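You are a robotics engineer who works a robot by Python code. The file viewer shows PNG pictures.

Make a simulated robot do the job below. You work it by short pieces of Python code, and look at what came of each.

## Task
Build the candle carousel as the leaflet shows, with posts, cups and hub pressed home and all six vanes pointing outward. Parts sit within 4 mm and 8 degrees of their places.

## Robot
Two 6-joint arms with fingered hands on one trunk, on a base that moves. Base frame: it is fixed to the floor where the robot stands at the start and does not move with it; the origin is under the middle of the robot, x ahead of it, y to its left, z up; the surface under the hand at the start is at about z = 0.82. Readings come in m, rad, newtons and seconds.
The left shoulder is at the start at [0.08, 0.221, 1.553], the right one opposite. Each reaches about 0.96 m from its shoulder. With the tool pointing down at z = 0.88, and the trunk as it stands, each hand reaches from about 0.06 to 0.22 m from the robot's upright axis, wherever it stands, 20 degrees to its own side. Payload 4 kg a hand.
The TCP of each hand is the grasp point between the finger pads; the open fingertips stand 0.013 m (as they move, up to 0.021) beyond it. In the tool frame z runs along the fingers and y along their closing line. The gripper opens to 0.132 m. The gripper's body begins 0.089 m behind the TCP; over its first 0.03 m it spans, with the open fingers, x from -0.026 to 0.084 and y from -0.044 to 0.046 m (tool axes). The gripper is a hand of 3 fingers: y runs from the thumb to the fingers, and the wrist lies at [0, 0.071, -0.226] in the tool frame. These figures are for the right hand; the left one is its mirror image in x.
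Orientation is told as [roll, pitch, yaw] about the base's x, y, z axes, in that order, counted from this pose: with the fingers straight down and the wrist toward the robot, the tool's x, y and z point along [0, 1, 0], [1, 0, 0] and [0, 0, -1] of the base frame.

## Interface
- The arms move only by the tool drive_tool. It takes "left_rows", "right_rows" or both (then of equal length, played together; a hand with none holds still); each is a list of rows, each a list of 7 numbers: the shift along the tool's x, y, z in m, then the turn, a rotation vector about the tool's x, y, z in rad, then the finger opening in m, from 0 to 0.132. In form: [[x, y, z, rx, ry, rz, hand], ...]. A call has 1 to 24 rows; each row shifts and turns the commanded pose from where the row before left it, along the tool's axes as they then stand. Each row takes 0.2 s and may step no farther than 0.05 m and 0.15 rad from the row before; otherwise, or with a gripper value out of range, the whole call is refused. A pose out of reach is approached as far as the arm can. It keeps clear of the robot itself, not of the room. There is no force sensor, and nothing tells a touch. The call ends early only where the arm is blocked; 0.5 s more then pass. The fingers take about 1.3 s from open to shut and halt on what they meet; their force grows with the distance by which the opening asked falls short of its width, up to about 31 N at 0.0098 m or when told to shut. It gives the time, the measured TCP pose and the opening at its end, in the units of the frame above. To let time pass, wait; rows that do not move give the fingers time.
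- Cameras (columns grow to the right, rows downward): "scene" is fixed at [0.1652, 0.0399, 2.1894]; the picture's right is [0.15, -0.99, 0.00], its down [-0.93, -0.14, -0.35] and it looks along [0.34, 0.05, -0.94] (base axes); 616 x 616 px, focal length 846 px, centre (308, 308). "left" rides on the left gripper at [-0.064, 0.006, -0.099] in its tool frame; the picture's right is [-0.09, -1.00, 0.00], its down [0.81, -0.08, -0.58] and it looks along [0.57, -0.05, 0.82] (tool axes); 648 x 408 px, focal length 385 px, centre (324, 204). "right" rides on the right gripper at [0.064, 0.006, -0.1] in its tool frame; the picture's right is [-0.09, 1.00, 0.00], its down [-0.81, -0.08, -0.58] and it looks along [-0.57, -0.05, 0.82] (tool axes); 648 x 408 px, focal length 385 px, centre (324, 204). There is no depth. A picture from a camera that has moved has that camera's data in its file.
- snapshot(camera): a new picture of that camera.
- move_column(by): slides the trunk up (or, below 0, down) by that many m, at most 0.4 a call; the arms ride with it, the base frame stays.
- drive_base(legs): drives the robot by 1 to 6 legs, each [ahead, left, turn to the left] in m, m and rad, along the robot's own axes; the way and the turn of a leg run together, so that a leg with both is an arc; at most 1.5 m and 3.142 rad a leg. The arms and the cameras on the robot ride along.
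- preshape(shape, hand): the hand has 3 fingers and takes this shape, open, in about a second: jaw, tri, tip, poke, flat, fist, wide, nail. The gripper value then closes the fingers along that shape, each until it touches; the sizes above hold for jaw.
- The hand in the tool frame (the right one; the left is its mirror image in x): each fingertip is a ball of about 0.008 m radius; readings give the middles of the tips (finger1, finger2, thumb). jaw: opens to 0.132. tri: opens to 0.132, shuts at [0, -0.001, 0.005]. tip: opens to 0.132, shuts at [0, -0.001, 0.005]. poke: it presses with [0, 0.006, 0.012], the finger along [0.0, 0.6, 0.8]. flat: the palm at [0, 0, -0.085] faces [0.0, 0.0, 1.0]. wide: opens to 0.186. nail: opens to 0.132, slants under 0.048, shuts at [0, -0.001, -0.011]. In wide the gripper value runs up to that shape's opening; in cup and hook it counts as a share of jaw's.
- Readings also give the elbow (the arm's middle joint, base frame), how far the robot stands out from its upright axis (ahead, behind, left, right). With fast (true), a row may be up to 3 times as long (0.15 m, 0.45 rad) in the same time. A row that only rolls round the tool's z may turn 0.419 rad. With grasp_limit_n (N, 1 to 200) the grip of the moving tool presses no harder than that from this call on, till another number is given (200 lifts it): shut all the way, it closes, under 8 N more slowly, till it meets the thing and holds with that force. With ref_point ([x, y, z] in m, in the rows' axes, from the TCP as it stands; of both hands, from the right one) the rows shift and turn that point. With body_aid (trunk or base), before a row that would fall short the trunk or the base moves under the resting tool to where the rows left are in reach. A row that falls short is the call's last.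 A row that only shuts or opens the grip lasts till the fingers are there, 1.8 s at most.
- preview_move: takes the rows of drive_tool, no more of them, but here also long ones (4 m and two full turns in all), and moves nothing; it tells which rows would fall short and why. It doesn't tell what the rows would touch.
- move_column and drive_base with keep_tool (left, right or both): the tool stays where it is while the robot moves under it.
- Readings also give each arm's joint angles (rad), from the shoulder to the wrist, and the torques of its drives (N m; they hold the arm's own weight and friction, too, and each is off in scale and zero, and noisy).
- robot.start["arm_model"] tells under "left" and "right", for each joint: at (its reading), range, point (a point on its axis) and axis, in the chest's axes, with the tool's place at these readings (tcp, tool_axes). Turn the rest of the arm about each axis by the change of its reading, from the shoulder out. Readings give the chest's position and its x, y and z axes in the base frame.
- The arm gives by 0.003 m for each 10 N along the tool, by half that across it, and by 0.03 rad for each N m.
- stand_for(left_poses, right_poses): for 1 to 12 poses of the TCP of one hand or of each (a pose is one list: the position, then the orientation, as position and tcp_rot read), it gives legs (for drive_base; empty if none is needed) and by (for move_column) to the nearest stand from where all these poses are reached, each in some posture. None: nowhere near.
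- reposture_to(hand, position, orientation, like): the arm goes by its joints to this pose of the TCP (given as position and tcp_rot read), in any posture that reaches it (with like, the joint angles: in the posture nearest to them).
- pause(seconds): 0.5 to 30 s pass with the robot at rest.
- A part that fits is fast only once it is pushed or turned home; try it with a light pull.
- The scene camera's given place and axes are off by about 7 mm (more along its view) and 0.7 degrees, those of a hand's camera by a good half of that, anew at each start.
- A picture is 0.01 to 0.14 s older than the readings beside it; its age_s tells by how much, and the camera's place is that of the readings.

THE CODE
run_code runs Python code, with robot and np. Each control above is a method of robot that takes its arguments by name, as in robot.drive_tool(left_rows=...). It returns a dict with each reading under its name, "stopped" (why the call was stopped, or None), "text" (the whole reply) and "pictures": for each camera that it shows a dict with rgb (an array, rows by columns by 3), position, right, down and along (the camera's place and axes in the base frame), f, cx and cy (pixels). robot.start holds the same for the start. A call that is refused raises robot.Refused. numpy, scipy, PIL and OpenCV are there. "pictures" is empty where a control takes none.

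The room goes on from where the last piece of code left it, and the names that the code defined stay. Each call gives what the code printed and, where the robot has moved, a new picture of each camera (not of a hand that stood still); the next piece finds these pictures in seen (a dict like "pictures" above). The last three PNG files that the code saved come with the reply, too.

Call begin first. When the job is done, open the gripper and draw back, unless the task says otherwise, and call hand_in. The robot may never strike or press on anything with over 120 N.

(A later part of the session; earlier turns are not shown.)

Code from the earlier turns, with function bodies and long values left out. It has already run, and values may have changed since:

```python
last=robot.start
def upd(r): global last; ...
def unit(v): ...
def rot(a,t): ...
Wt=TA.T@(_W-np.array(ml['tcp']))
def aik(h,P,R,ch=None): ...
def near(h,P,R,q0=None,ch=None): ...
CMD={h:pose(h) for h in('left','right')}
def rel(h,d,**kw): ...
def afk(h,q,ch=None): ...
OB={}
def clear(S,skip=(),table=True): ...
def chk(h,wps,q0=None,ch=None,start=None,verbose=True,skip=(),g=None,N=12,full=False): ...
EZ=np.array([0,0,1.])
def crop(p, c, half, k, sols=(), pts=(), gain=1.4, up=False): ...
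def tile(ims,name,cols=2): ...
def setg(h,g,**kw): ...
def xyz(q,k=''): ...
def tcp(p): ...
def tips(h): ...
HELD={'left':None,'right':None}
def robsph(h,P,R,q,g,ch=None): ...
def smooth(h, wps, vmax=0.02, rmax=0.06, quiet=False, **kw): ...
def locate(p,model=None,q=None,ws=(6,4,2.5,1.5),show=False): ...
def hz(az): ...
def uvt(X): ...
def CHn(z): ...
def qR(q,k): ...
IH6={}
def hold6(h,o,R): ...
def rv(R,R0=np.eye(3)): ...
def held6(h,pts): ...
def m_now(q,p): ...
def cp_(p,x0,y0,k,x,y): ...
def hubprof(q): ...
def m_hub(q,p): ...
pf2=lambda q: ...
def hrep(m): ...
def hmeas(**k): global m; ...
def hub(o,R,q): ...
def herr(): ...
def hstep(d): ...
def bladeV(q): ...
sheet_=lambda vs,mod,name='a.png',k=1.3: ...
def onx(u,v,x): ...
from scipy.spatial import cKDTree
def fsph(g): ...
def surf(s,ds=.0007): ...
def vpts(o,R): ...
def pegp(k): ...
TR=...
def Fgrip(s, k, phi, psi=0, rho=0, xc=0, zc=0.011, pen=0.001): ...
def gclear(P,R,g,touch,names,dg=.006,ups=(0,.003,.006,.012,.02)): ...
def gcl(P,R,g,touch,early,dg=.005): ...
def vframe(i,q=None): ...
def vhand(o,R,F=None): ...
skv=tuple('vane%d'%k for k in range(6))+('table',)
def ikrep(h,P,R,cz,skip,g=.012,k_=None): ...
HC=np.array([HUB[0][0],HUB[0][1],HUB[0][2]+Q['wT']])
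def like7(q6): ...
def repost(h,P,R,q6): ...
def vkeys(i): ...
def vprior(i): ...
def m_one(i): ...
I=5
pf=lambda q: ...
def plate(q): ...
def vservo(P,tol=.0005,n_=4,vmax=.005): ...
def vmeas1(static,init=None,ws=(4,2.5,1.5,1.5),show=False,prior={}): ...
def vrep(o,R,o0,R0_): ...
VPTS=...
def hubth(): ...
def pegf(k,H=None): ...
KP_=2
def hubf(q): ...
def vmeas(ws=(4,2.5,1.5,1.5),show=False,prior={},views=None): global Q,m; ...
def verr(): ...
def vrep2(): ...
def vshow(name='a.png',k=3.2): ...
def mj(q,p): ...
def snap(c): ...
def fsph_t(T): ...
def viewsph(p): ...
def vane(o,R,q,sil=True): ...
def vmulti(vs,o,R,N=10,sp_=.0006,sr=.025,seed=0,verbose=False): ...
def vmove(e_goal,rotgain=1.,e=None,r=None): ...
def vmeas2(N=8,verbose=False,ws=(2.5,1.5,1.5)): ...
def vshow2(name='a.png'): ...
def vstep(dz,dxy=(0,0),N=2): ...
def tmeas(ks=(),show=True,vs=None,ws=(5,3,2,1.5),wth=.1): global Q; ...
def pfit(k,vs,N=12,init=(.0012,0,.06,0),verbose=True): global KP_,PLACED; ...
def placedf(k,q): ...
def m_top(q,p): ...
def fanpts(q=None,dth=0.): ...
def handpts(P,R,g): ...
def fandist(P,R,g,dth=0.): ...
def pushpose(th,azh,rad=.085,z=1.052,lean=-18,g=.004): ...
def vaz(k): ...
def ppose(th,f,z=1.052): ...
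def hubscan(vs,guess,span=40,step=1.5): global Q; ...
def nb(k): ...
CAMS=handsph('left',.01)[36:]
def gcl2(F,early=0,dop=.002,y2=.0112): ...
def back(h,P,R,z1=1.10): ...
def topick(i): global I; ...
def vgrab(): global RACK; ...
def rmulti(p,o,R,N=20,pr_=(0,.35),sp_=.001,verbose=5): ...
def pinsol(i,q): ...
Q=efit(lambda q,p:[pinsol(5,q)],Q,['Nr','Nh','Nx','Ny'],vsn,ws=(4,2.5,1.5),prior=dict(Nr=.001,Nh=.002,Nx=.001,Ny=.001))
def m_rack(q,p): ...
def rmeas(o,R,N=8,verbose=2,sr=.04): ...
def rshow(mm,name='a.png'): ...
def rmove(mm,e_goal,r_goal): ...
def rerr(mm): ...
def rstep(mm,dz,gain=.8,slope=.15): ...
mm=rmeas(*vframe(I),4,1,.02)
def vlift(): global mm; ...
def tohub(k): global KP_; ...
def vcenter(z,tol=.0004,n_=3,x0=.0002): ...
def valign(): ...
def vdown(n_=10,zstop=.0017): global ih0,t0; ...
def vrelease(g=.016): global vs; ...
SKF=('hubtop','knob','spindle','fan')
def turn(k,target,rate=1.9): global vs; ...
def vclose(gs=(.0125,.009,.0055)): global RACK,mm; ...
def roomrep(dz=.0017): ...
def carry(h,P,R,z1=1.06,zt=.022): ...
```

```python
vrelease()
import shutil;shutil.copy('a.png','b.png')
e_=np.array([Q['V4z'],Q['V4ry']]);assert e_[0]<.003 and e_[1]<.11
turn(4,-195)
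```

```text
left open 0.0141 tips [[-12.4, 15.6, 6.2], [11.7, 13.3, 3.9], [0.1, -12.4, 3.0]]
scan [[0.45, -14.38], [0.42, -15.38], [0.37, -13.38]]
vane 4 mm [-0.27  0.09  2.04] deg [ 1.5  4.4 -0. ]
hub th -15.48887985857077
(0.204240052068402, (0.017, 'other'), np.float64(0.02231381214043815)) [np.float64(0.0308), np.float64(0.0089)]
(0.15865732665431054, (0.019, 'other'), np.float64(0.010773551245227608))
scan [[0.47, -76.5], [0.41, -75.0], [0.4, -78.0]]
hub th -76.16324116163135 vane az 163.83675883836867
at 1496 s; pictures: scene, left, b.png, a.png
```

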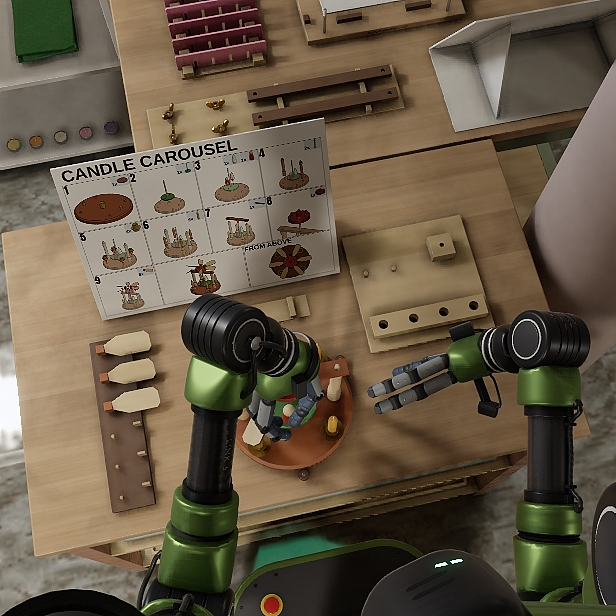

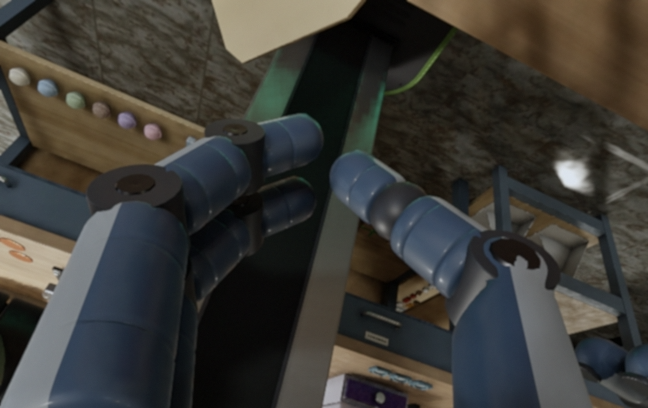

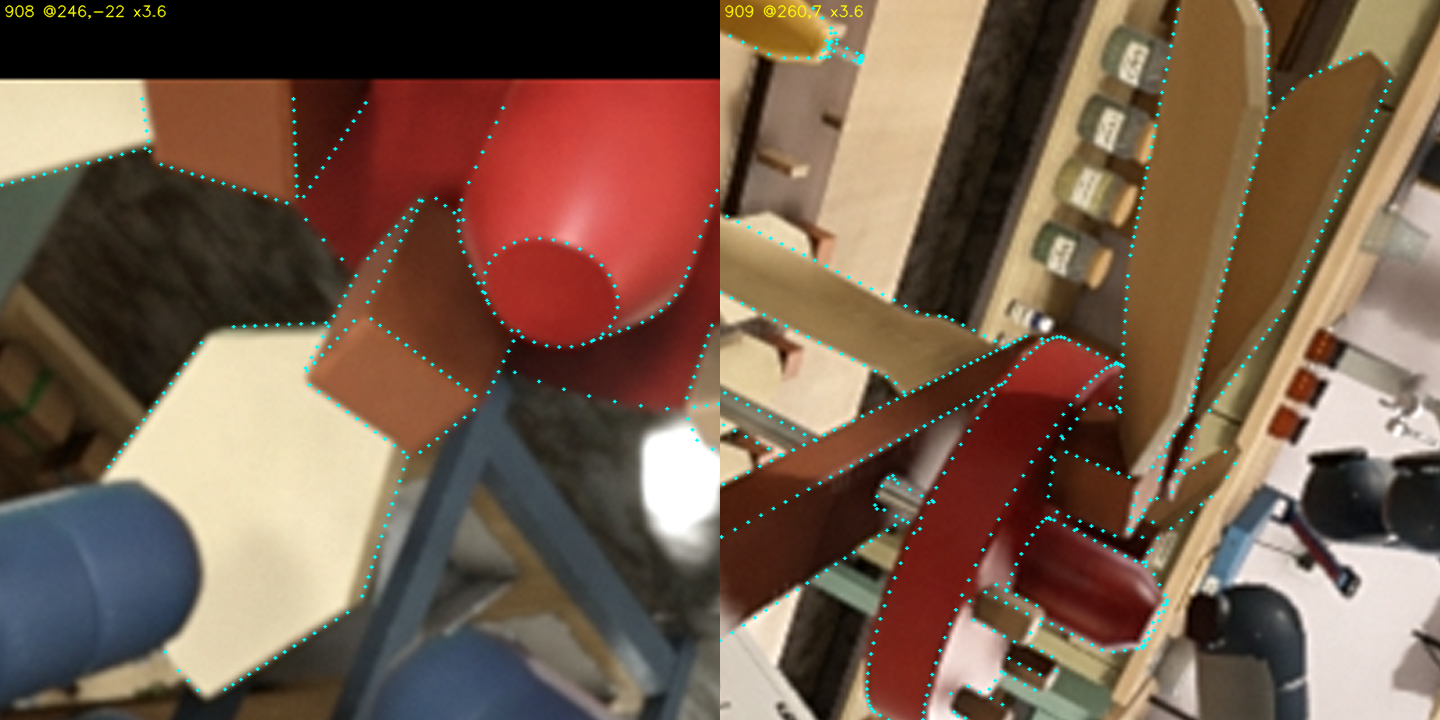

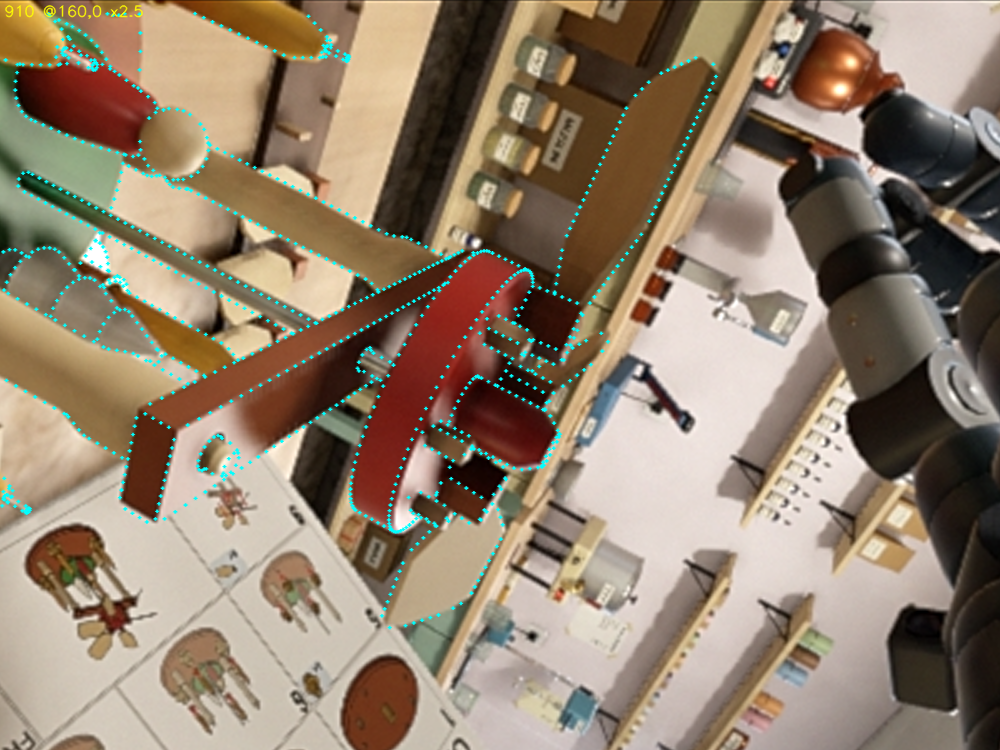

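```python
def lastroom(P,R,tipsT,zs=(.0017,.004,.006,.008)):
    S=fsph_t(tipsT);S[38:45,3]+=.0005;o=[]
    for z in zs:
        X=P+S[:,:3]@R.T+[0,0,z-.0008];o.append((round(z*1e3),round((TR['nbH'].query(X)[0]-S[:,3]).min()*1e3,1),round((TR['nbL'].query(X)[0]-S[:,3]).min()*1e3,1)))
    X=P+S[:,:3]@R.T;f2=(TR['blade'].query(X[19:38])[0]-S[19:38,3]).min()
    return o,'f2 %.1f'%(f2*1e3),'balls',np.round(X[[0,38]]*1e3,1).tolist()
TT=[[0,.0133,0],[0,.0098,0],[0,-.0117,0]]
ih_=(np.array([-.0132,-.0039,.0118]),IH6['left'][1]);Rh_=ih_[1].T;Ph_=-Rh_@ih_[0]
print(np.round(Rh_,2));print(lastroom(Ph_,Rh_,TT))
for pit in(.06,.12): Rp=rot([0,1,0],pit);print(pit,lastroom(Rp@Ph_,Rp@Rh_,TT))
for x in[(-33,-2,0,1.5,11.7),(-33,-8,0,2,12),(-28,-10,0,2,12),(-28,-12,4,2,12),(-25,-14,4,1.5,12),(-28,-10,8,2,12),(-25,-10,10,2,12)]:
    F=Fgrip(1,0,*np.radians(x[:3]),x[3]*1e-3,x[4]*1e-3);print(x,lastroom(F[0],F[1],TT))
```

```text
[[ 0.72  0.31  0.62]
 [ 0.46 -0.89 -0.08]
 [ 0.53  0.34 -0.78]]
([(2, np.float64(-7.8), np.float64(0.4)), (4, np.float64(-5.8), np.float64(1.6)), (6, np.float64(-3.9), np.float64(2.7)), (8, np.float64(-2.1), np.float64(3.9))], 'f2 0.8', 'balls', [[1.7, -14.1, 12.2], [1.6, 13.6, 11.2]])
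0.06 ([(2, np.float64(-6.8), np.float64(1.3)), (4, np.float64(-5.0), np.float64(2.5)), (6, np.float64(-3.2), np.float64(3.6)), (8, np.float64(-1.3), np.float64(4.7))], 'f2 -0.1', 'balls', [[2.4, -14.1, 12.1], [2.2, 13.6, 11.0]])
0.12 ([(2, np.float64(-5.8), np.float64(2.3)), (4, np.float64(-4.2), np.float64(3.4)), (6, np.float64(-2.4), np.float64(4.4)), (8, np.float64(-0.6), np.float64(5.4))], 'f2 -1.1', 'balls', [[3.1, -14.1, 11.9], [2.9, 13.6, 10.9]])
(-33, -2, 0, 1.5, 11.7) ([(2, np.float64(-4.4), np.float64(0.1)), (4, np.float64(-2.3), np.float64(1.1)), (6, np.float64(-0.7), np.float64(2.3)), (8, np.float64(1.0), np.float64(3.3))], 'f2 1.5', 'balls', [[1.0, -14.9, 12.5], [1.7, 12.9, 13.1]])
(-33, -8, 0, 2, 12) ([(2, np.float64(-2.7), np.float64(-0.9)), (4, np.float64(-0.9), np.float64(0.3)), (6, np.float64(0.8), np.float64(1.6)), (8, np.float64(2.5), np.float64(2.6))], 'f2 2.8', 'balls', [[-0.1, -14.7, 12.7], [3.6, 12.8, 13.5]])
(-28, -10, 0, 2, 12) ([(2, np.float64(-1.2), np.float64(-0.8)), (4, np.float64(0.6), np.float64(0.4)), (6, np.float64(2.2), np.float64(1.4)), (8, np.float64(3.8), np.float64(2.4))], 'f2 1.9', 'balls', [[-0.6, -14.7, 12.7], [4.2, 12.7, 13.5]])
(-28, -12, 4, 2, 12) ([(2, np.float64(0.5), np.float64(-2.2)), (4, np.float64(2.3), np.float64(-1.1)), (6, np.float64(3.8), np.float64(0.2)), (8, np.float64(5.3), np.float64(1.2))], 'f2 2.5', 'balls', [[-1.2, -14.6, 11.6], [4.7, 12.4, 14.4]])
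(-25, -14, 4, 1.5, 12) ([(2, np.float64(1.4), np.float64(-2.7)), (4, np.float64(3.1), np.float64(-1.6)), (6, np.float64(4.5), np.float64(-0.3)), (8, np.float64(5.9), np.float64(0.6))], 'f2 2.1', 'balls', [[-2.2, -14.4, 11.6], [4.7, 12.3, 14.4]])
(-28, -10, 8, 2, 12) ([(2, np.float64(1.2), np.float64(-3.2)), (4, np.float64(3.0), np.float64(-1.5)), (6, np.float64(4.4), np.float64(-0.5)), (8, np.float64(6.0), np.float64(0.8))], 'f2 2.4', 'balls', [[-0.6, -14.6, 10.6], [4.2, 12.3, 15.3]])
(-25, -10, 10, 2, 12) ([(2, np.float64(2.5), np.float64(-3.4)), (4, np.float64(4.0), np.float64(-1.9)), (6, np.float64(5.4), np.float64(-0.8)), (8, np.float64(6.8), np.float64(0.4))], 'f2 1.8', 'balls', [[-0.6, -14.5, 10.0], [4.3, 12.2, 15.7]])
at 1496 s; pictures: none, as the robot has not moved
```

```python
def Fg2(k,phi,xc=0,zc=.012,T=None):
    # self-aligned pinch from the real tip places; thumb on the high side
    A=np.array([0,-.0117,.0032]);B=np.array([(-.012,.012)[k],.0133,.0052]);e=unit(B-A);z=unit(EZ-e*e[2]);Mt=np.c_[e,z,np.cross(e,z)]
    ew=np.array([0,-1.,0]);zw=-np.array([np.sin(phi),0,np.cos(phi)]);R=np.c_[ew,zw,np.cross(ew,zw)]@Mt.T
    return np.array([xc,0,zc])-R@(A+B)/2,R,.008
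def outroom(F,zs=(.0017,.005),dop=0):
    P,R,_=F;S=fsph_t([[0,.0098+dop,0],[0,.0133+dop,0],[0,-.0117-dop,0]]);S[38:45,3]+=.0005;S=np.vstack([S,CAMS]);o=[]
    for z in zs:
        X=P+S[:,:3]@R.T+[0,0,z-.0008];o.append('z%.0f '%(z*1e3)+' '.join('%s %.1f'%(nm,(TR[nm].query(X)[0]-S[:,3]).min()*1e3) for nm in('nbH','nbL','knob')))
    X=P+S[:,:3]@R.T;d=TR['blade'].query(X)[0]-S[:,3]
    return ' | '.join(o)+' | blade f %.1f th %.1f'%(d[:38].min()*1e3,d[38:57].min()*1e3)+' rkH %.1f'%((TR['rkH'].query(X)[0]-S[:,3]).min()*1e3)
for ph in(35,40,45,50,55):
    for xc in(0,.002): print(ph,xc,outroom(Fg2(1,np.radians(ph),xc)))
sk0=skv+('fan',)
for ph in(40,48,55):
    F=Fg2(1,np.radians(ph),.001)
    for i in(0,1):
        P,R=vhand(*vframe(i),F);print(ph,i,'wrist',np.round(uvt(P+R@Wt),3),'fan dist %.3f'%np.linalg.norm((P+R@Wt-HC)[:2]))
        for cz in(1.40,1.47,1.54): print('    ',cz,ikrep('left',P,R,cz,sk0))
```

```text
35 0 z2 nbH 3.1 nbL 3.7 knob -3.5 | z5 nbH 3.1 nbL 3.9 knob -1.6 | blade f 2.5 th 1.5 rkH 9.6
35 0.002 z2 nbH 4.8 nbL 5.4 knob -1.7 | z5 nbH 4.8 nbL 5.7 knob 0.0 | blade f 1.5 th 0.3 rkH 10.4
40 0 z2 nbH 3.1 nbL 4.0 knob -1.9 | z5 nbH 3.1 nbL 4.0 knob 0.1 | blade f 2.5 th 1.4 rkH 9.5
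40 0.002 z2 nbH 4.8 nbL 5.7 knob -0.2 | z5 nbH 4.8 nbL 5.7 knob 1.7 | blade f 1.4 th 0.3 rkH 10.4
45 0 z2 nbH 3.1 nbL 4.0 knob -0.2 | z5 nbH 3.1 nbL 4.0 knob 1.8 | blade f 2.4 th 1.4 rkH 8.2
45 0.002 z2 nbH 4.8 nbL 5.7 knob 1.5 | z5 nbH 4.8 nbL 5.7 knob 3.4 | blade f 1.4 th 0.3 rkH 8.2
50 0 z2 nbH 3.1 nbL 4.1 knob 1.6 | z5 nbH 3.1 nbL 4.1 knob 3.5 | blade f 2.4 th 1.3 rkH 5.1
50 0.002 z2 nbH 4.9 nbL 5.8 knob 3.2 | z5 nbH 4.8 nbL 5.8 knob 5.1 | blade f 1.3 th 0.3 rkH 5.1
55 0 z2 nbH 3.1 nbL 4.1 knob 3.3 | z5 nbH 3.1 nbL 4.1 knob 5.3 | blade f 2.3 th 1.3 rkH 2.0
55 0.002 z2 nbH 4.9 nbL 5.8 knob 5.0 | z5 nbH 4.9 nbL 5.8 knob 6.9 | blade f 1.3 th 0.3 rkH 2.0
40 0 wrist [0.623 0.104 1.04 ] fan dist 0.204
     1.4 [([-0.06, 0.26, 1.39, -0.38, -1.12, 2.63], 0.37, (0.005, 'leaflet')), ([-0.06, 0.26, 1.39, 2.76, 1.12, -0.51], 0.1, (0.005, 'leaflet'))]
     1.47 [([-0.06, 0.29, 1.15, -0.43, -0.92, 2.73], 0.27, (0.005, 'leaflet')), ([-0.06, 0.29, 1.15, 2.71, 0.92, -0.41], 0.15, (0.005, 'leaflet'))]
     1.54 [([-0.06, 0.39, 0.78, -0.56, -0.68, 2.91], 0.09, (0.005, 'leaflet')), ([-0.06, 0.39, 0.78, 2.59, 0.68, -0.23], 0.28, (0.005, 'leaflet'))]
40 1 wrist [0.573 0.104 1.041] fan dist 0.179
     1.4 [([-0.07, 0.12, 1.58, -0.38, -1.17, 2.62], 0.38, (0.009, 'table')), ([-0.07, 0.12, 1.58, 2.77, 1.17, -0.52], 0.1, (0.009, 'table'))]
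     1.47 [([-0.07, 0.14, 1.35, -0.42, -0.97, 2.72], 0.29, (0.009, 'table')), ([-0.07, 0.14, 1.35, 2.72, 0.97, -0.43], 0.14, (0.009, 'table'))]
     1.54 [([-0.07, 0.21, 1.05, -0.51, -0.76, 2.85], 0.15, (0.009, 'table')), ([-0.07, 0.21, 1.05, 2.63, 0.76, -0.29], 0.23, (0.009, 'table'))]
48 0 wrist [0.623 0.077 1.021] fan dist 0.182
     1.4 [([-0.12, 0.27, 1.32, -0.55, -1.1, 2.7], 0.3, (0.003, 'leaflet')), ([-0.12, 0.27, 1.32, 2.59, 1.1, -0.44], 0.27, (0.003, 'leaflet'))]
     1.47 [([-0.12, 0.32, 1.05, -0.63, -0.91, 2.85], 0.15, (0.003, 'leaflet')), ([-0.12, 0.32, 1.05, 2.51, 0.91, -0.29], 0.35, (0.003, 'leaflet'))]
     1.54 [([-0.12, 0.46, 0.6, 2.3, 0.68, 0.01], 0.53, (0.003, 'leaflet'))]
48 1 wrist [0.573 0.077 1.022] fan dist 0.155
     1.4 [([-0.13, 0.13, 1.51, -0.55, -1.15, 2.69], 0.31, (-0.0, 'beam10')), ([-0.13, 0.13, 1.51, 2.59, 1.15, -0.45], 0.27, (-0.0, 'beam10'))]
     1.47 [([-0.13, 0.16, 1.27, -0.61, -0.97, 2.83], 0.18, (0.004, 'beam10')), ([-0.13, 0.16, 1.27, 2.53, 0.97, -0.32], 0.33, (0.004, 'beam10'))]
     1.54 [([-0.13, 0.25, 0.93, 2.39, 0.77, -0.11], 0.47, (0.009, 'table'))]
55 0 wrist [0.623 0.056 1.002] fan dist 0.167
     1.4 [([-0.16, 0.29, 1.25, -0.71, -1.09, 2.78], 0.23, (-0.013, 'beam10')), ([-0.16, 0.29, 1.25, 2.44, 1.09, -0.37], 0.43, (-0.013, 'beam10'))]
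     1.47 [([-0.16, 0.35, 0.94, -0.81, -0.91, 2.97], 0.03, (-0.0, 'beam10')), ([-0.16, 0.35, 0.94, 2.33, 0.91, -0.17], 0.53, (-0.0, 'beam10'))]
     1.54 []
55 1 wrist [0.573 0.056 1.002] fan dist 0.136
     1.4 [([-0.18, 0.14, 1.44, -0.7, -1.14, 2.76], 0.25, (-0.022, 'beam10')), ([-0.18, 0.14, 1.44, 2.44, 1.14, -0.39], 0.42, (-0.022, 'beam10'))]
     1.47 [([-0.18, 0.19, 1.18, -0.78, -0.98, 2.93], 0.07, (-0.019, 'beam10')), ([-0.18, 0.19, 1.18, 2.36, 0.98, -0.21], 0.5, (-0.019, 'beam10'))]
     1.54 [([-0.18, 0.3, 0.78, 2.19, 0.8, 0.06], 0.65, (-0.011, 'beam10'))]
at 1496 s; pictures: none, as the robot has not moved
```

```python
import dis
F=Fg2(1,np.radians(48),.001);P,R=vhand(*vframe(0),F);q_=[x for x in aik('left',P,R,CHn(1.47)) if x[0][4]>0][0][0]
S=robsph('left',P,R,q_,.014,CHn(1.47))
for nm in('leaflet','beam10','fan','cand45','stand'):
    d=np.array([clear(S[i:i+1],()).get(nm,9) for i in range(len(S))]);i=d.argmin();print(nm,i,np.round(uvt(S[i,:3]),3),S[i,3],round(d[i],4))
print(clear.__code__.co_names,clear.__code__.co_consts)
for cz in(1.47,1.54):
  for az in range(-180,180,20):
    Rv=rot([0,0,1],np.radians(az));r=ikrep('left',*vhand(HC+Rv[:,0]*.03,Rv,F),cz,SKF)
    if r: print(cz,az,r)
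```

```text
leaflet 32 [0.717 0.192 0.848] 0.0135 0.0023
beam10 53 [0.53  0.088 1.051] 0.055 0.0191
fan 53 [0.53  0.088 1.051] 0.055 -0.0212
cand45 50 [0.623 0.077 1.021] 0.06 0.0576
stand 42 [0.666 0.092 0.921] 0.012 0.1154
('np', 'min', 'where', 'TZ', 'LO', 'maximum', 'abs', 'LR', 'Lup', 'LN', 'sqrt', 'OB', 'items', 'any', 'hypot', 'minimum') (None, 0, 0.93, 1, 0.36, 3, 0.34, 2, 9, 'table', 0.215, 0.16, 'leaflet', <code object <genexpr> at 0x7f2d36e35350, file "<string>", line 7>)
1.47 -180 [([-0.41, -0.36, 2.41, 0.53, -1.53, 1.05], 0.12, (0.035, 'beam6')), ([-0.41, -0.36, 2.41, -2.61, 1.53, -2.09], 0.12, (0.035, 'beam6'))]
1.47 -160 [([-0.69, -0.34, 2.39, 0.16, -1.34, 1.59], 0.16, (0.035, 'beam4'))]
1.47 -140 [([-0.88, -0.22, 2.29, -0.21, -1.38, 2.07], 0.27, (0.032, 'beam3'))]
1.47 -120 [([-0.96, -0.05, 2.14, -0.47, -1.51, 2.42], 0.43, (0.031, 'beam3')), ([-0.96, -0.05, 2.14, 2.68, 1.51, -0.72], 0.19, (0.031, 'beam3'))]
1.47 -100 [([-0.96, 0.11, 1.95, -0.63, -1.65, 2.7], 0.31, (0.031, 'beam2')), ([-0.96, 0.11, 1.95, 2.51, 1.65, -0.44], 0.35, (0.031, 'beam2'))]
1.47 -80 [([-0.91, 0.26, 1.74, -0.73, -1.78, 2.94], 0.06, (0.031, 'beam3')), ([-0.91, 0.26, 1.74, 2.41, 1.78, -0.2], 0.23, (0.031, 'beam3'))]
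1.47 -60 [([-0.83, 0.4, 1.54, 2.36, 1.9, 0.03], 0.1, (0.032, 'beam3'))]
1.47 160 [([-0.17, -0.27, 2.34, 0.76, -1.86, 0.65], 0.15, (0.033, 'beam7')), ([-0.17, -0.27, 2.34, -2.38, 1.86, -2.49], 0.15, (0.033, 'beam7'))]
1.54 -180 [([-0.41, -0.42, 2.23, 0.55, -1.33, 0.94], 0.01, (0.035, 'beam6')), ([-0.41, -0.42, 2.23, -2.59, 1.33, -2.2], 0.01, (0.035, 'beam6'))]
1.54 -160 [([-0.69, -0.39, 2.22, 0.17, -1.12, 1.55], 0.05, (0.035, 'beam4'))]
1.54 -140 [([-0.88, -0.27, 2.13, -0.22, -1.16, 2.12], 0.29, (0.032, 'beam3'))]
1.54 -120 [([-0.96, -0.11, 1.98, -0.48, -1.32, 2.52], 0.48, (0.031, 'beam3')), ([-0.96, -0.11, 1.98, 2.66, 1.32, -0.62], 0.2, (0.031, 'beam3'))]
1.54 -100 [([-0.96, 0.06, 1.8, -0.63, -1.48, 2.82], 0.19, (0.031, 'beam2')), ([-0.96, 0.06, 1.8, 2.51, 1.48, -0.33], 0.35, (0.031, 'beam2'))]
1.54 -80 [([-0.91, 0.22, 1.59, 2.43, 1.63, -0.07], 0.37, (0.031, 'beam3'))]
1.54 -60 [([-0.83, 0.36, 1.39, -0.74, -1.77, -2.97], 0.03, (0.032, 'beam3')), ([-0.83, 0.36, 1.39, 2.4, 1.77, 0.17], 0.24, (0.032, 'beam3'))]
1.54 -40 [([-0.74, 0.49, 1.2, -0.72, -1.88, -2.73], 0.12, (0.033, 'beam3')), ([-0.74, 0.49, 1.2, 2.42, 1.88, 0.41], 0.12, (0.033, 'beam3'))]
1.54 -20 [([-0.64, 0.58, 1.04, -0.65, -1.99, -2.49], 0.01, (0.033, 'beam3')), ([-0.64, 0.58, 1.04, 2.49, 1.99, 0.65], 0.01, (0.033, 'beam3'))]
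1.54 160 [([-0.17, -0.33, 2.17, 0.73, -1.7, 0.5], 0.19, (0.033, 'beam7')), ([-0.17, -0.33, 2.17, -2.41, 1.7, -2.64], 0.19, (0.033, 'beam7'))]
at 1496 s; pictures: none, as the robot has not moved
```

```python
FO=Fg2(1,np.radians(50),.001);FI=Fg2(0,np.radians(-37),.0015)
for i in(5,4,3):
    for az in(-69,-85,-100,-115,-130,-150,-170,170,150,130,111):
        o_=xyz(Q,'v%d'%i);Rv=rot([0,0,1],np.radians(az))
        a=[(x[0][3],x[1],x[2]) for x in ikrep('left',*vhand(o_,Rv,FI),1.54,skv) if x[0][4]>0]
        for cz in(1.47,1.54):
            b=[(x[0],x[1],x[2]) for x in ikrep('left',*vhand(o_,Rv,FO),cz,skv) if x[1]>.1 and x[2][0]>.015]
            if b and a: print(i,az,'in',a,'| out',cz,b)
```

```text
at 1496 s; pictures: none, as the robot has not moved
```

```python
for i in(5,3):
    for az in(-69,-85,-100,-115,-130,-150,-170,170,150,130,111,80,50):
        o_=xyz(Q,'v%d'%i);Rv=rot([0,0,1],np.radians(az))
        a=[(x[0][3],x[1],x[2]) for x in ikrep('left',*vhand(o_,Rv,FI),1.54,skv)]
        b=[(x[0],x[1],x[2]) for x in ikrep('left',*vhand(o_,Rv,FO),1.5,skv)]
        print(i,az,'in',a,'| out',b)
```

```text
5 -69 in [(0.64, 0.19, (0.009, 'table')), (-2.5, 0.36, (0.009, 'table'))] | out [([-0.26, -0.34, 1.67, 2.4, 0.99, -0.11], 0.16, (0.009, 'table'))]
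5 -85 in [(0.65, 0.38, (0.009, 'table')), (-2.49, 0.37, (0.009, 'table'))] | out []
5 -100 in [(0.63, 0.54, (0.009, 'table')), (-2.51, 0.35, (0.009, 'table'))] | out []
5 -115 in [(0.6, 0.49, (0.009, 'table')), (-2.54, 0.32, (0.009, 'table'))] | out []
5 -130 in [(0.56, 0.4, (0.009, 'table')), (-2.59, 0.28, (0.009, 'table'))] | out []
5 -150 in [(0.47, 0.28, (0.009, 'table')), (-2.67, 0.19, (0.009, 'table'))] | out []
5 -170 in [(0.36, 0.19, (0.009, 'table')), (-2.78, 0.08, (0.009, 'table'))] | out [([0.93, -0.4, 1.71, 0.67, -1.65, -0.3], 0.03, (0.009, 'table')), ([0.93, -0.4, 1.71, -2.47, 1.65, 2.84], 0.03, (0.009, 'table'))]
5 170 in [(0.23, 0.11, (0.009, 'table'))] | out [([0.93, -0.26, 1.61, 0.54, -1.88, -0.56], 0.13, (0.009, 'table')), ([0.93, -0.26, 1.61, -2.6, 1.88, 2.58], 0.13, (0.009, 'table'))]
5 150 in [(0.07, 0.06, (0.009, 'table'))] | out []
5 130 in [(-0.09, 0.06, (0.009, 'table'))] | out []
5 111 in [(-0.25, 0.1, (0.007, 'fan'))] | out []
5 80 in [(-0.49, 0.26, (0.009, 'table')), (2.65, 0.06, (0.009, 'table'))] | out []
5 50 in [] | out [([0.3, 0.25, 1.04, -0.46, -1.89, -2.06], 0.12, (0.009, 'table')), ([0.3, 0.25, 1.04, 2.68, 1.89, 1.08], 0.12, (0.009, 'table'))]
3 -69 in [(0.62, 0.04, (0.009, 'table')), (-2.53, 0.34, (0.009, 'table'))] | out [([-0.19, -0.09, 1.45, -0.7, -0.96, 2.94], 0.07, (-0.037, 'fan')), ([-0.19, -0.09, 1.45, 2.44, 0.96, -0.2], 0.42, (-0.037, 'fan'))]
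3 -85 in [(0.65, 0.28, (0.009, 'table')), (-2.49, 0.37, (0.009, 'table'))] | out [([-0.15, -0.2, 1.56, -0.56, -0.77, 2.61], 0.39, (-0.008, 'fan')), ([-0.15, -0.2, 1.56, 2.59, 0.77, -0.53], 0.28, (-0.008, 'fan'))]
3 -100 in [(0.66, 0.48, (0.009, 'table')), (-2.49, 0.38, (0.009, 'table'))] | out [([-0.07, -0.29, 1.63, -0.26, -0.62, 2.14], 0.25, (0.009, 'table'))]
3 -115 in [(0.63, 0.63, (0.009, 'table')), (-2.51, 0.35, (0.009, 'table'))] | out [([0.08, -0.36, 1.68, 0.22, -0.59, 1.44], 0.13, (0.009, 'table'))]
3 -130 in [(0.59, 0.55, (0.009, 'table')), (-2.56, 0.31, (0.009, 'table'))] | out [([0.26, -0.38, 1.69, 0.61, -0.77, 0.8], 0.09, (0.009, 'table')), ([0.26, -0.38, 1.69, -2.53, 0.77, -2.34], 0.09, (0.009, 'table'))]
3 -150 in [(0.5, 0.46, (0.009, 'table')), (-2.65, 0.22, (0.009, 'table'))] | out [([0.5, -0.33, 1.66, 0.77, -1.15, 0.28], 0.18, (0.009, 'table')), ([0.5, -0.33, 1.66, -2.37, 1.15, -2.86], 0.14, (0.009, 'table'))]
3 -170 in [(0.38, 0.37, (0.009, 'table')), (-2.76, 0.1, (0.009, 'table'))] | out [([0.64, -0.22, 1.57, 0.75, -1.5, -0.06], 0.39, (0.009, 'table'))]
3 170 in [(0.24, 0.27, (0.009, 'table'))] | out [([0.69, -0.08, 1.44, 0.64, -1.76, -0.35], 0.25, (0.009, 'table')), ([0.69, -0.08, 1.44, -2.5, 1.76, 2.79], 0.21, (0.009, 'table'))]
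3 150 in [(0.08, 0.18, (0.009, 'table'))] | out [([0.67, 0.08, 1.27, 0.49, -1.92, -0.65], 0.09, (0.009, 'table')), ([0.67, 0.08, 1.27, -2.65, 1.92, 2.49], 0.09, (0.009, 'table'))]
3 130 in [(-0.09, 0.13, (0.009, 'table'))] | out [([0.62, 0.23, 1.06, 0.3, -1.99, -0.95], 0.02, (0.009, 'table')), ([0.62, 0.23, 1.06, -2.84, 1.99, 2.19], 0.02, (0.009, 'table'))]
3 111 in [(-0.26, 0.14, (0.008, 'fan'))] | out [([0.55, 0.38, 0.84, 0.11, -1.97, -1.23], 0.04, (0.009, 'table'))]
3 80 in [(-0.5, 0.3, (-0.005, 'fan')), (2.64, 0.03, (-0.005, 'fan'))] | out [([0.4, 0.66, 0.35, -0.17, -1.75, -1.59], 0.26, (0.009, 'table'))]
3 50 in [(-0.64, 0.49, (0.009, 'table')), (2.51, 0.18, (0.009, 'table'))] | out []
at 1496 s; pictures: none, as the robot has not moved
```

```python
FG=Fgrip(1,0,*np.radians([-33,-2,-2]),.0015,.0122)
def vservo(P,tol=.0005,n_=4,vmax=.005):
    for i in range(n_):
        p=locate(snap('left'),m_rack,ws=(8,5,3,2,1.5));d=P-tcp(p)[0];print('to go',np.round(vframe(I)[1].T@d*1e3,1))
        if np.linalg.norm(d*[1,1,.5])<tol or i==n_-1: break
        assert np.linalg.norm(d[:2])<.007 and abs(d[2])<.06
        if abs(d[2])<.002: d*=[.8,.8,.5]
        smooth('left',[(CMD['left'][0]+d,CMD['left'][1])],vmax=vmax,quiet=True)
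    return p
p=topick(2);vclose()
```

```text
(0.06458704599067522, (0.025, 'fan'), np.float64(0.14225095532282528))
left t 1506.4 P [0.4513 0.4145 0.893 ] err mm [-0.2  1.5 -2.5] mrad [-6.  1. -2.] open 0.0154 q [ 0.48  0.12  1.36 -2.64  1.12 -0.04] cz 1.5398
to go [  1.6  -0.7 -22.2]
to go [-0.1 -0.2  0.1]
to go [ -0.1  -0.2 -12.9]
to go [-0.4 -0.8 -0.6]
to go [ -0.3  -0.8 -12.6]
to go [-0.   0.4 -1.1]
to go [ 0.2  0.2 -0.7]
rot err [-0.0046 -0.0011 -0.0029]
left open 0.0119 tips [[-11.0, 15.4, 5.5], [11.1, 14.1, 5.1], [-0.7, -14.0, 4.2]]
left open 0.0097 tips [[-11.8, 12.9, 5.2], [11.7, 10.4, 4.6], [-0.5, -12.3, 2.5]]
left open 0.0086 tips [[-11.8, 12.9, 5.2], [11.8, 10.7, 4.7], [0.3, -12.1, 3.8]]
[0.6  0.86] [-0.1 -0.4  0.8] [  9.  16. -33.]
   in hand [-12.2  -4.1  13.1] open 0.0086
at 1514 s; pictures: scene, left, a.png
```

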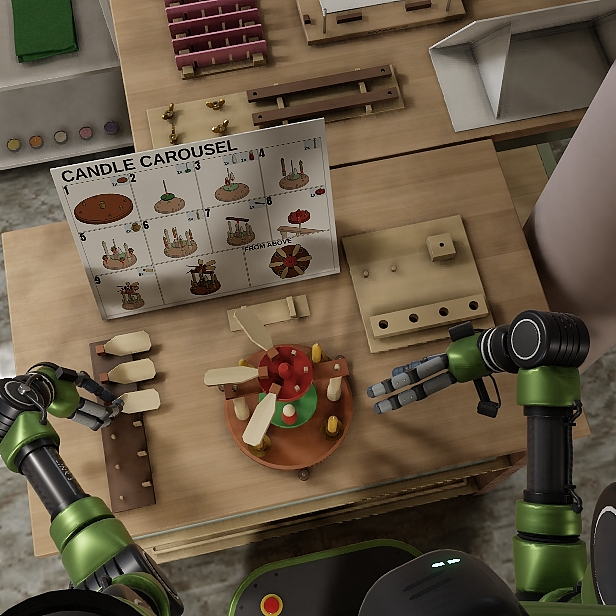

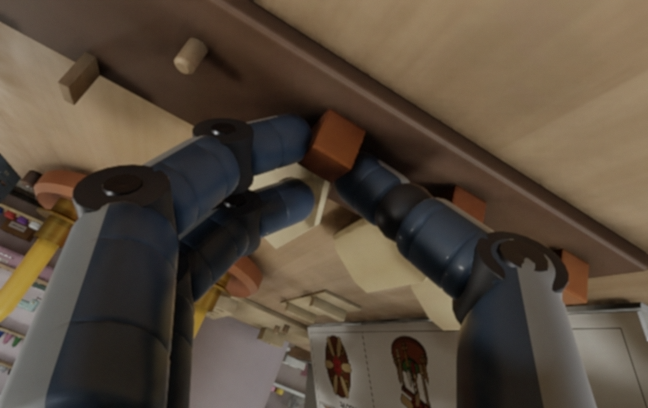

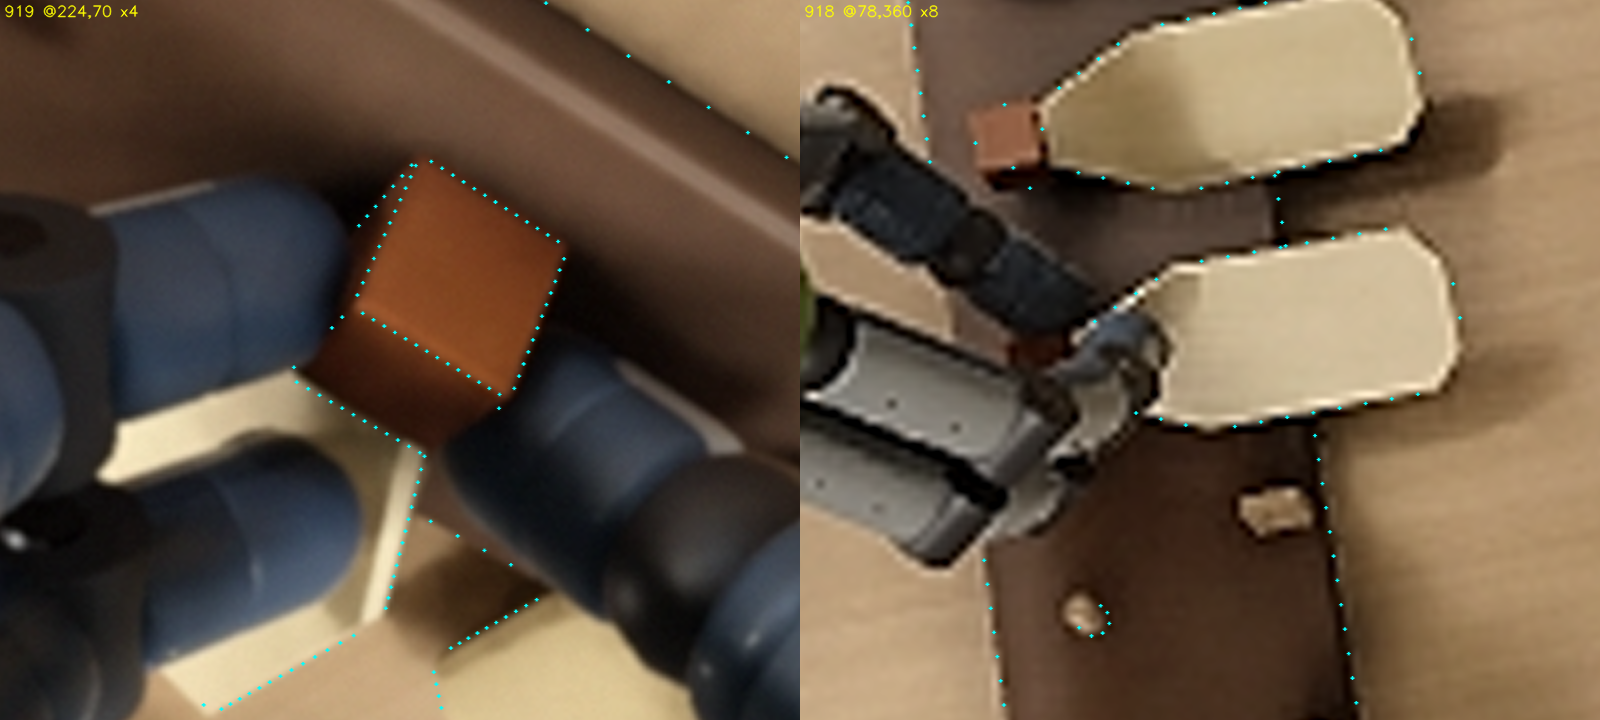

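```python
vlift()
assert rerr(mm)[1][1]<.15 and rerr(mm)[0][2]>.015
OB.pop('vane2',None);held6('left',VPTS)
rel('left',[0,0,.025],step=.008,quiet=True)
I=5;Q['v5a']=Q['v5b']=0.;o5,R5=vframe(5)
P,R=hold6('left',o5+[0,0,.043],R5);r=chk('left',[(P,R)],verbose=False,full=True,skip=skv);print(r);assert r[0]>.05 and r[1][0]>.015
smooth('left',[(P,R)],vmax=.02,quiet=True)
mm=rmeas(None,None,6,1);rmove(mm,[0,0,.016],[0,0,0]);mm=rmeas(None,None,6,1);rshow(mm)
```

```text
[0.67 0.92] [-0.5 -0.5  1.9] [ 11.  36. -45.]
   in hand [-12.8  -4.4  12.6] open 0.0087
[0.62 0.95] [-1.2 -0.4  5.7] [ 16.  60. -37.]
   in hand [-13.1  -4.4  12.3] open 0.0087
[0.61 0.94] [-1.7 -0.6  9.8] [ 26.  22. -35.]
   in hand [-12.9  -4.4  12.5] open 0.0087
[0.59 0.94] [-1.2 -0.5 14.6] [ 28.  64. -35.]
   in hand [-13.2  -4.5  12.1] open 0.0087
[0.6 0.9] [-1.4 -0.6 21.9] [ 29.  68. -33.]
   in hand [-13.2  -4.5  12. ] open 0.0087
left open 0.0087 tips [[-11.8, 12.9, 5.2], [11.8, 10.7, 4.7], [0.3, -12.1, 3.8]]
(0.22815123798945125, (0.048, 'table'), np.float64(0.030824668410670775))
[0.58 0.77] [-1.4 -0.  41. ] [ 8. 14. 10.]
   in hand [-12.9  -4.6  12.9] open 0.0087
(0.3142676562385245, (0.023, 'table'), np.float64(0.02207111879428525))
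[0.55 0.68] [ 0.1 -0.8 15.3] [-4.  0. 11.]
   in hand [-13.3  -4.4  12.3] open 0.0085
at 1525 s; pictures: scene, left, a.png
```

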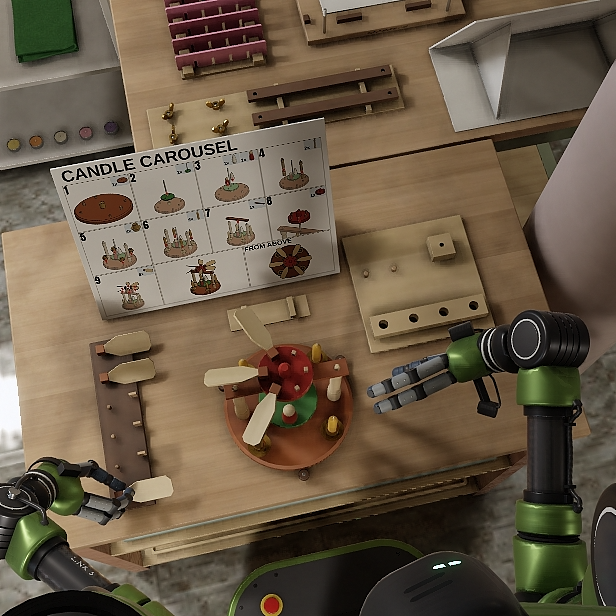

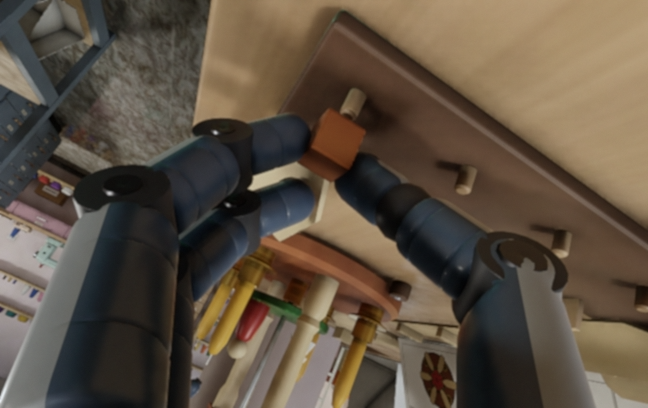

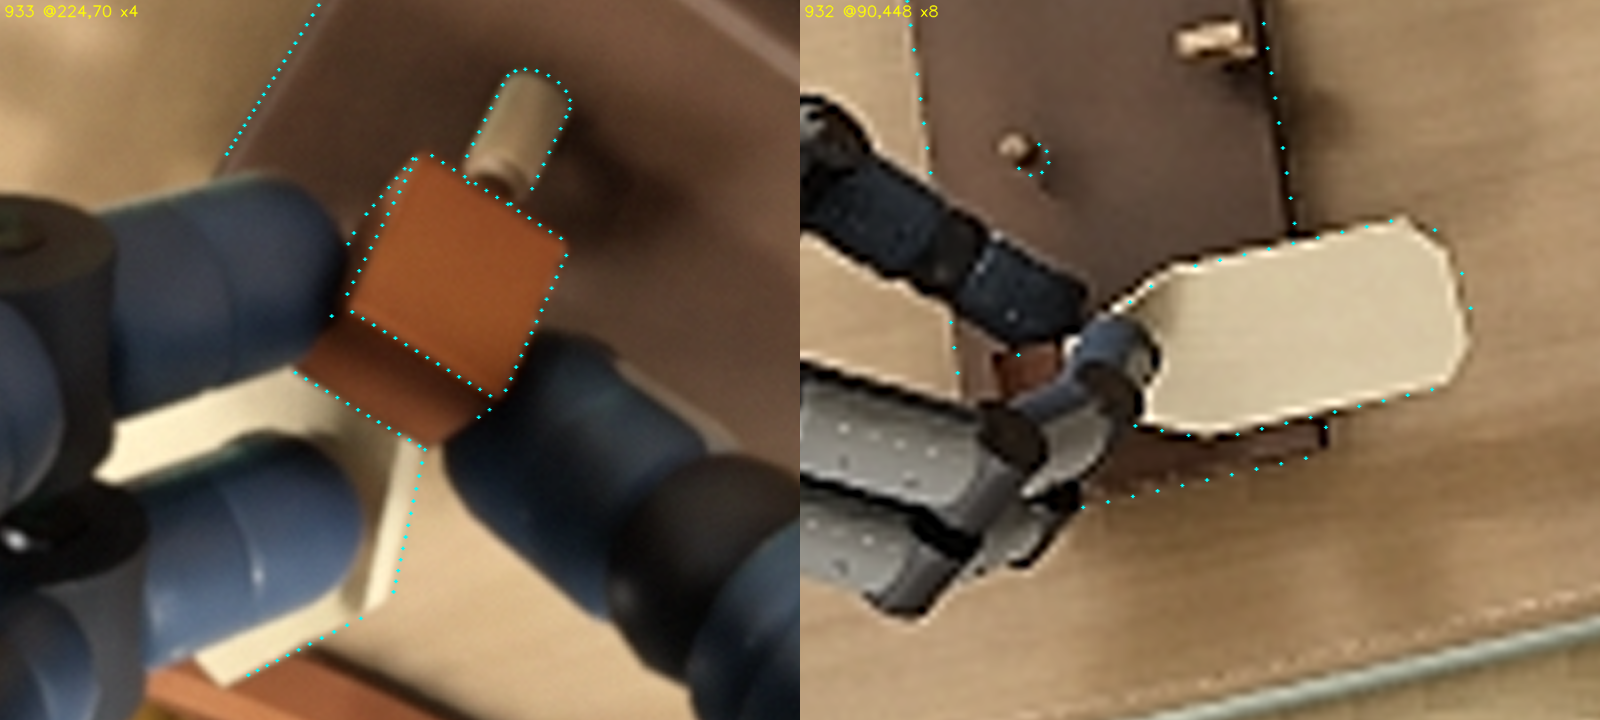

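```python
def rstep2(dz,gain=.7):
    global mm
    e,r=rerr(mm);d=np.array([-(e[0]+.0003)*gain,-(e[1]+.0002)*gain,dz]);d[:2]=np.clip(d[:2],-.001,.001)
    rel('left',qR(Q,'v%d'%I)@d,step=.002,quiet=True);mm=rmeas(None,None,4,1,.03)
rstep2(-.002);rstep2(-.001);ih0=IH6['left']
for i in range(7):
    e,r=rerr(mm)
    if e[2]<.002: break
    rstep2(-.0018,.6 if e[2]>.01 else .25)
    if np.linalg.norm(IH6['left'][0]-ih0[0])>.0014 or np.linalg.norm(rv(IH6['left'][1],ih0[1]))>.07: print('stop');break
rshow(mm)
```

```text
[0.55 0.62] [-0.6 -1.1 14. ] [-9. -3.  6.]
   in hand [-13.4  -4.3  12. ] open 0.0085
[0.57 0.69] [-0.5 -0.3 12.6] [-6.  3.  9.]
   in hand [-13.6  -4.3  11.7] open 0.0085
[0.59 0.61] [-0.2 -0.2 10.2] [-0. -1.  7.]
   in hand [-13.6  -4.3  11.7] open 0.0085
[0.6 0.6] [-0.1  0.1  8.4] [ 0. -1.  5.]
   in hand [-13.6  -4.4  11.8] open 0.0085
[0.58 0.62] [ 0.5 -0.1  6.2] [-7. 10.  2.]
   in hand [-13.2  -4.4  12.4] open 0.0085
[0.61 0.56] [ 0.2 -0.5  4.8] [-9. 44. -2.]
   in hand [-13.7  -4.5  11.7] open 0.0085
[0.66 0.39] [-1.4 -1.3  3.9] [-10.  22.  -1.]
   in hand [-13.7  -4.3  11.7] open 0.0085
[0.69 0.37] [-0.5 -1.2  2.3] [-29.  28.   3.]
   in hand [-13.7  -4.   11.8] open 0.0082
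[0.6  0.62] [ 2.4  0.2 -0.4] [3. 9. 8.]
   in hand [-12.   -4.1  14.1] open 0.0082
stop
at 1531 s; pictures: scene, left, a.png
```

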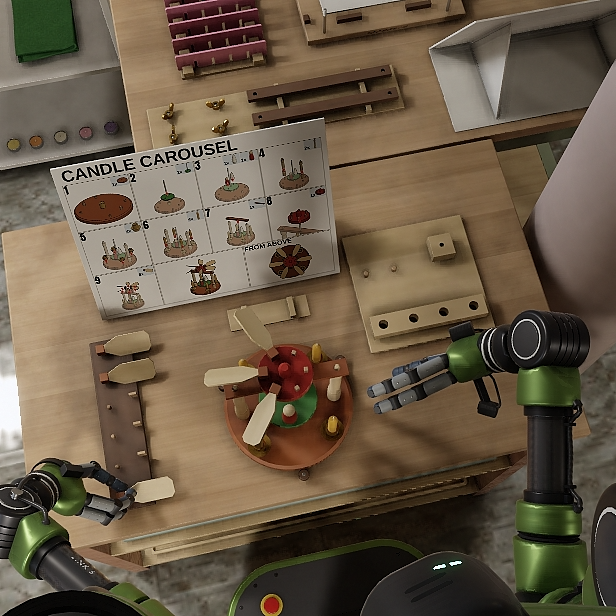

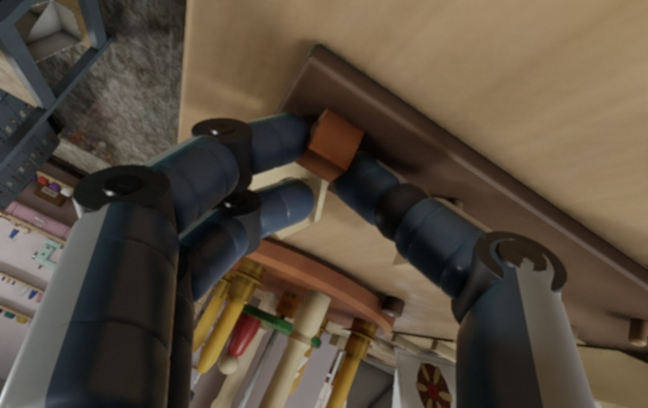

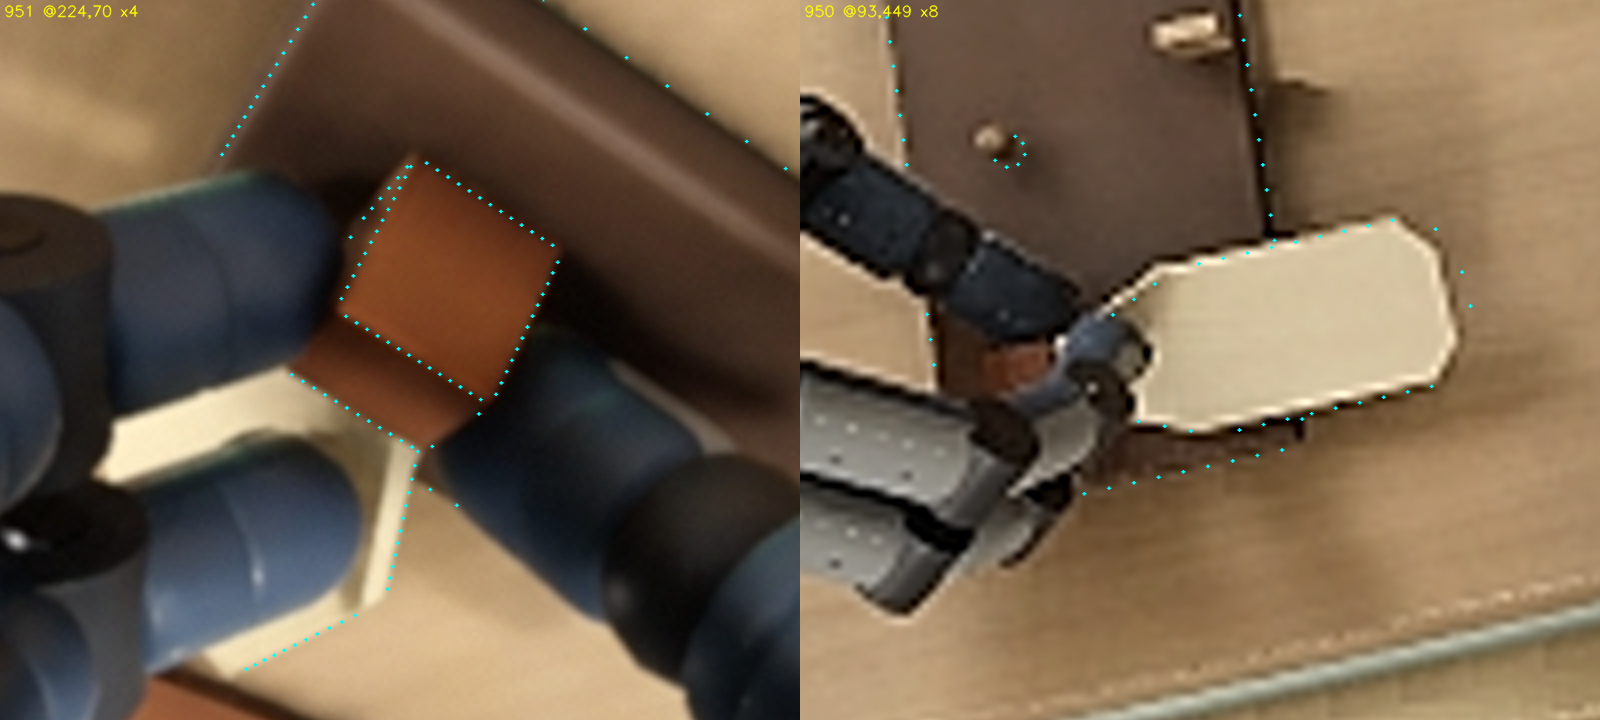

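```python
setg('left',.016,grasp_limit_n=8);upd(robot.pause(seconds=.6));tips('left');HELD['left']=None
rel('left',[0,0,.012],step=.004,quiet=True)
mm=rmeas(o5+[0,0,.0005],R5,6,1,.03);rshow(mm,'b.png')
assert abs(rerr(mm)[0][2])<.002
o,R=mm[:2];Q['v5th']=np.arctan2(R[1,0],R[0,0]);RACK=[0,1,5];OB['vane5']=(*(xyz(Q,'v5')+hz(-69)*.04)[:2],.047,.82,.85)
rel('left',[0,0,.04],step=.01,quiet=True)
I=1;P,R=vhand(*vframe(I));W=[(P+[0,0,.052],R)];r=chk('left',W,verbose=False,full=True);print(r);assert r[0]>.05 and r[1][0]>.02
smooth('left',W,vmax=.02,quiet=True)
vservo(P+[0,0,.025],.001,2,.01);vservo(P+[0,0,.012],.001,2);p=vservo(P);print('rot err',rv(tcp(p)[1],R))
tile([crop(p,(324,170),(130,100),3.5,m_rack(Q,p))],'a.png',1)
```

```text
left open 0.0145 tips [[-11.7, 17.1, 5.9], [12.2, 13.8, 4.3], [-0.4, -14.0, 3.4]]
[0.49 0.6 ] [ 2.3 -0.1 -0.5] [38. 15. 23.]
   in hand [-17.7  -7.9  25.1] open 0.0162
(0.21251140476081476, (0.03, 'vane1'), np.float64(0.05840208524824031))
to go [  0.8  -0.5 -25.2]
to go [0.3 0.1 0.5]
to go [  0.3   0.1 -12.5]
to go [ 0.4 -0.7  0.5]
to go [  0.4  -0.7 -11.5]
to go [-0.3 -0.8 -0.8]
to go [-0.1 -0.8 -1.1]
to go [-0.4  0.4 -1.5]
rot err [-0.0055  0.0015 -0.0013]
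at 1544 s; pictures: scene, left, b.png, a.png
```

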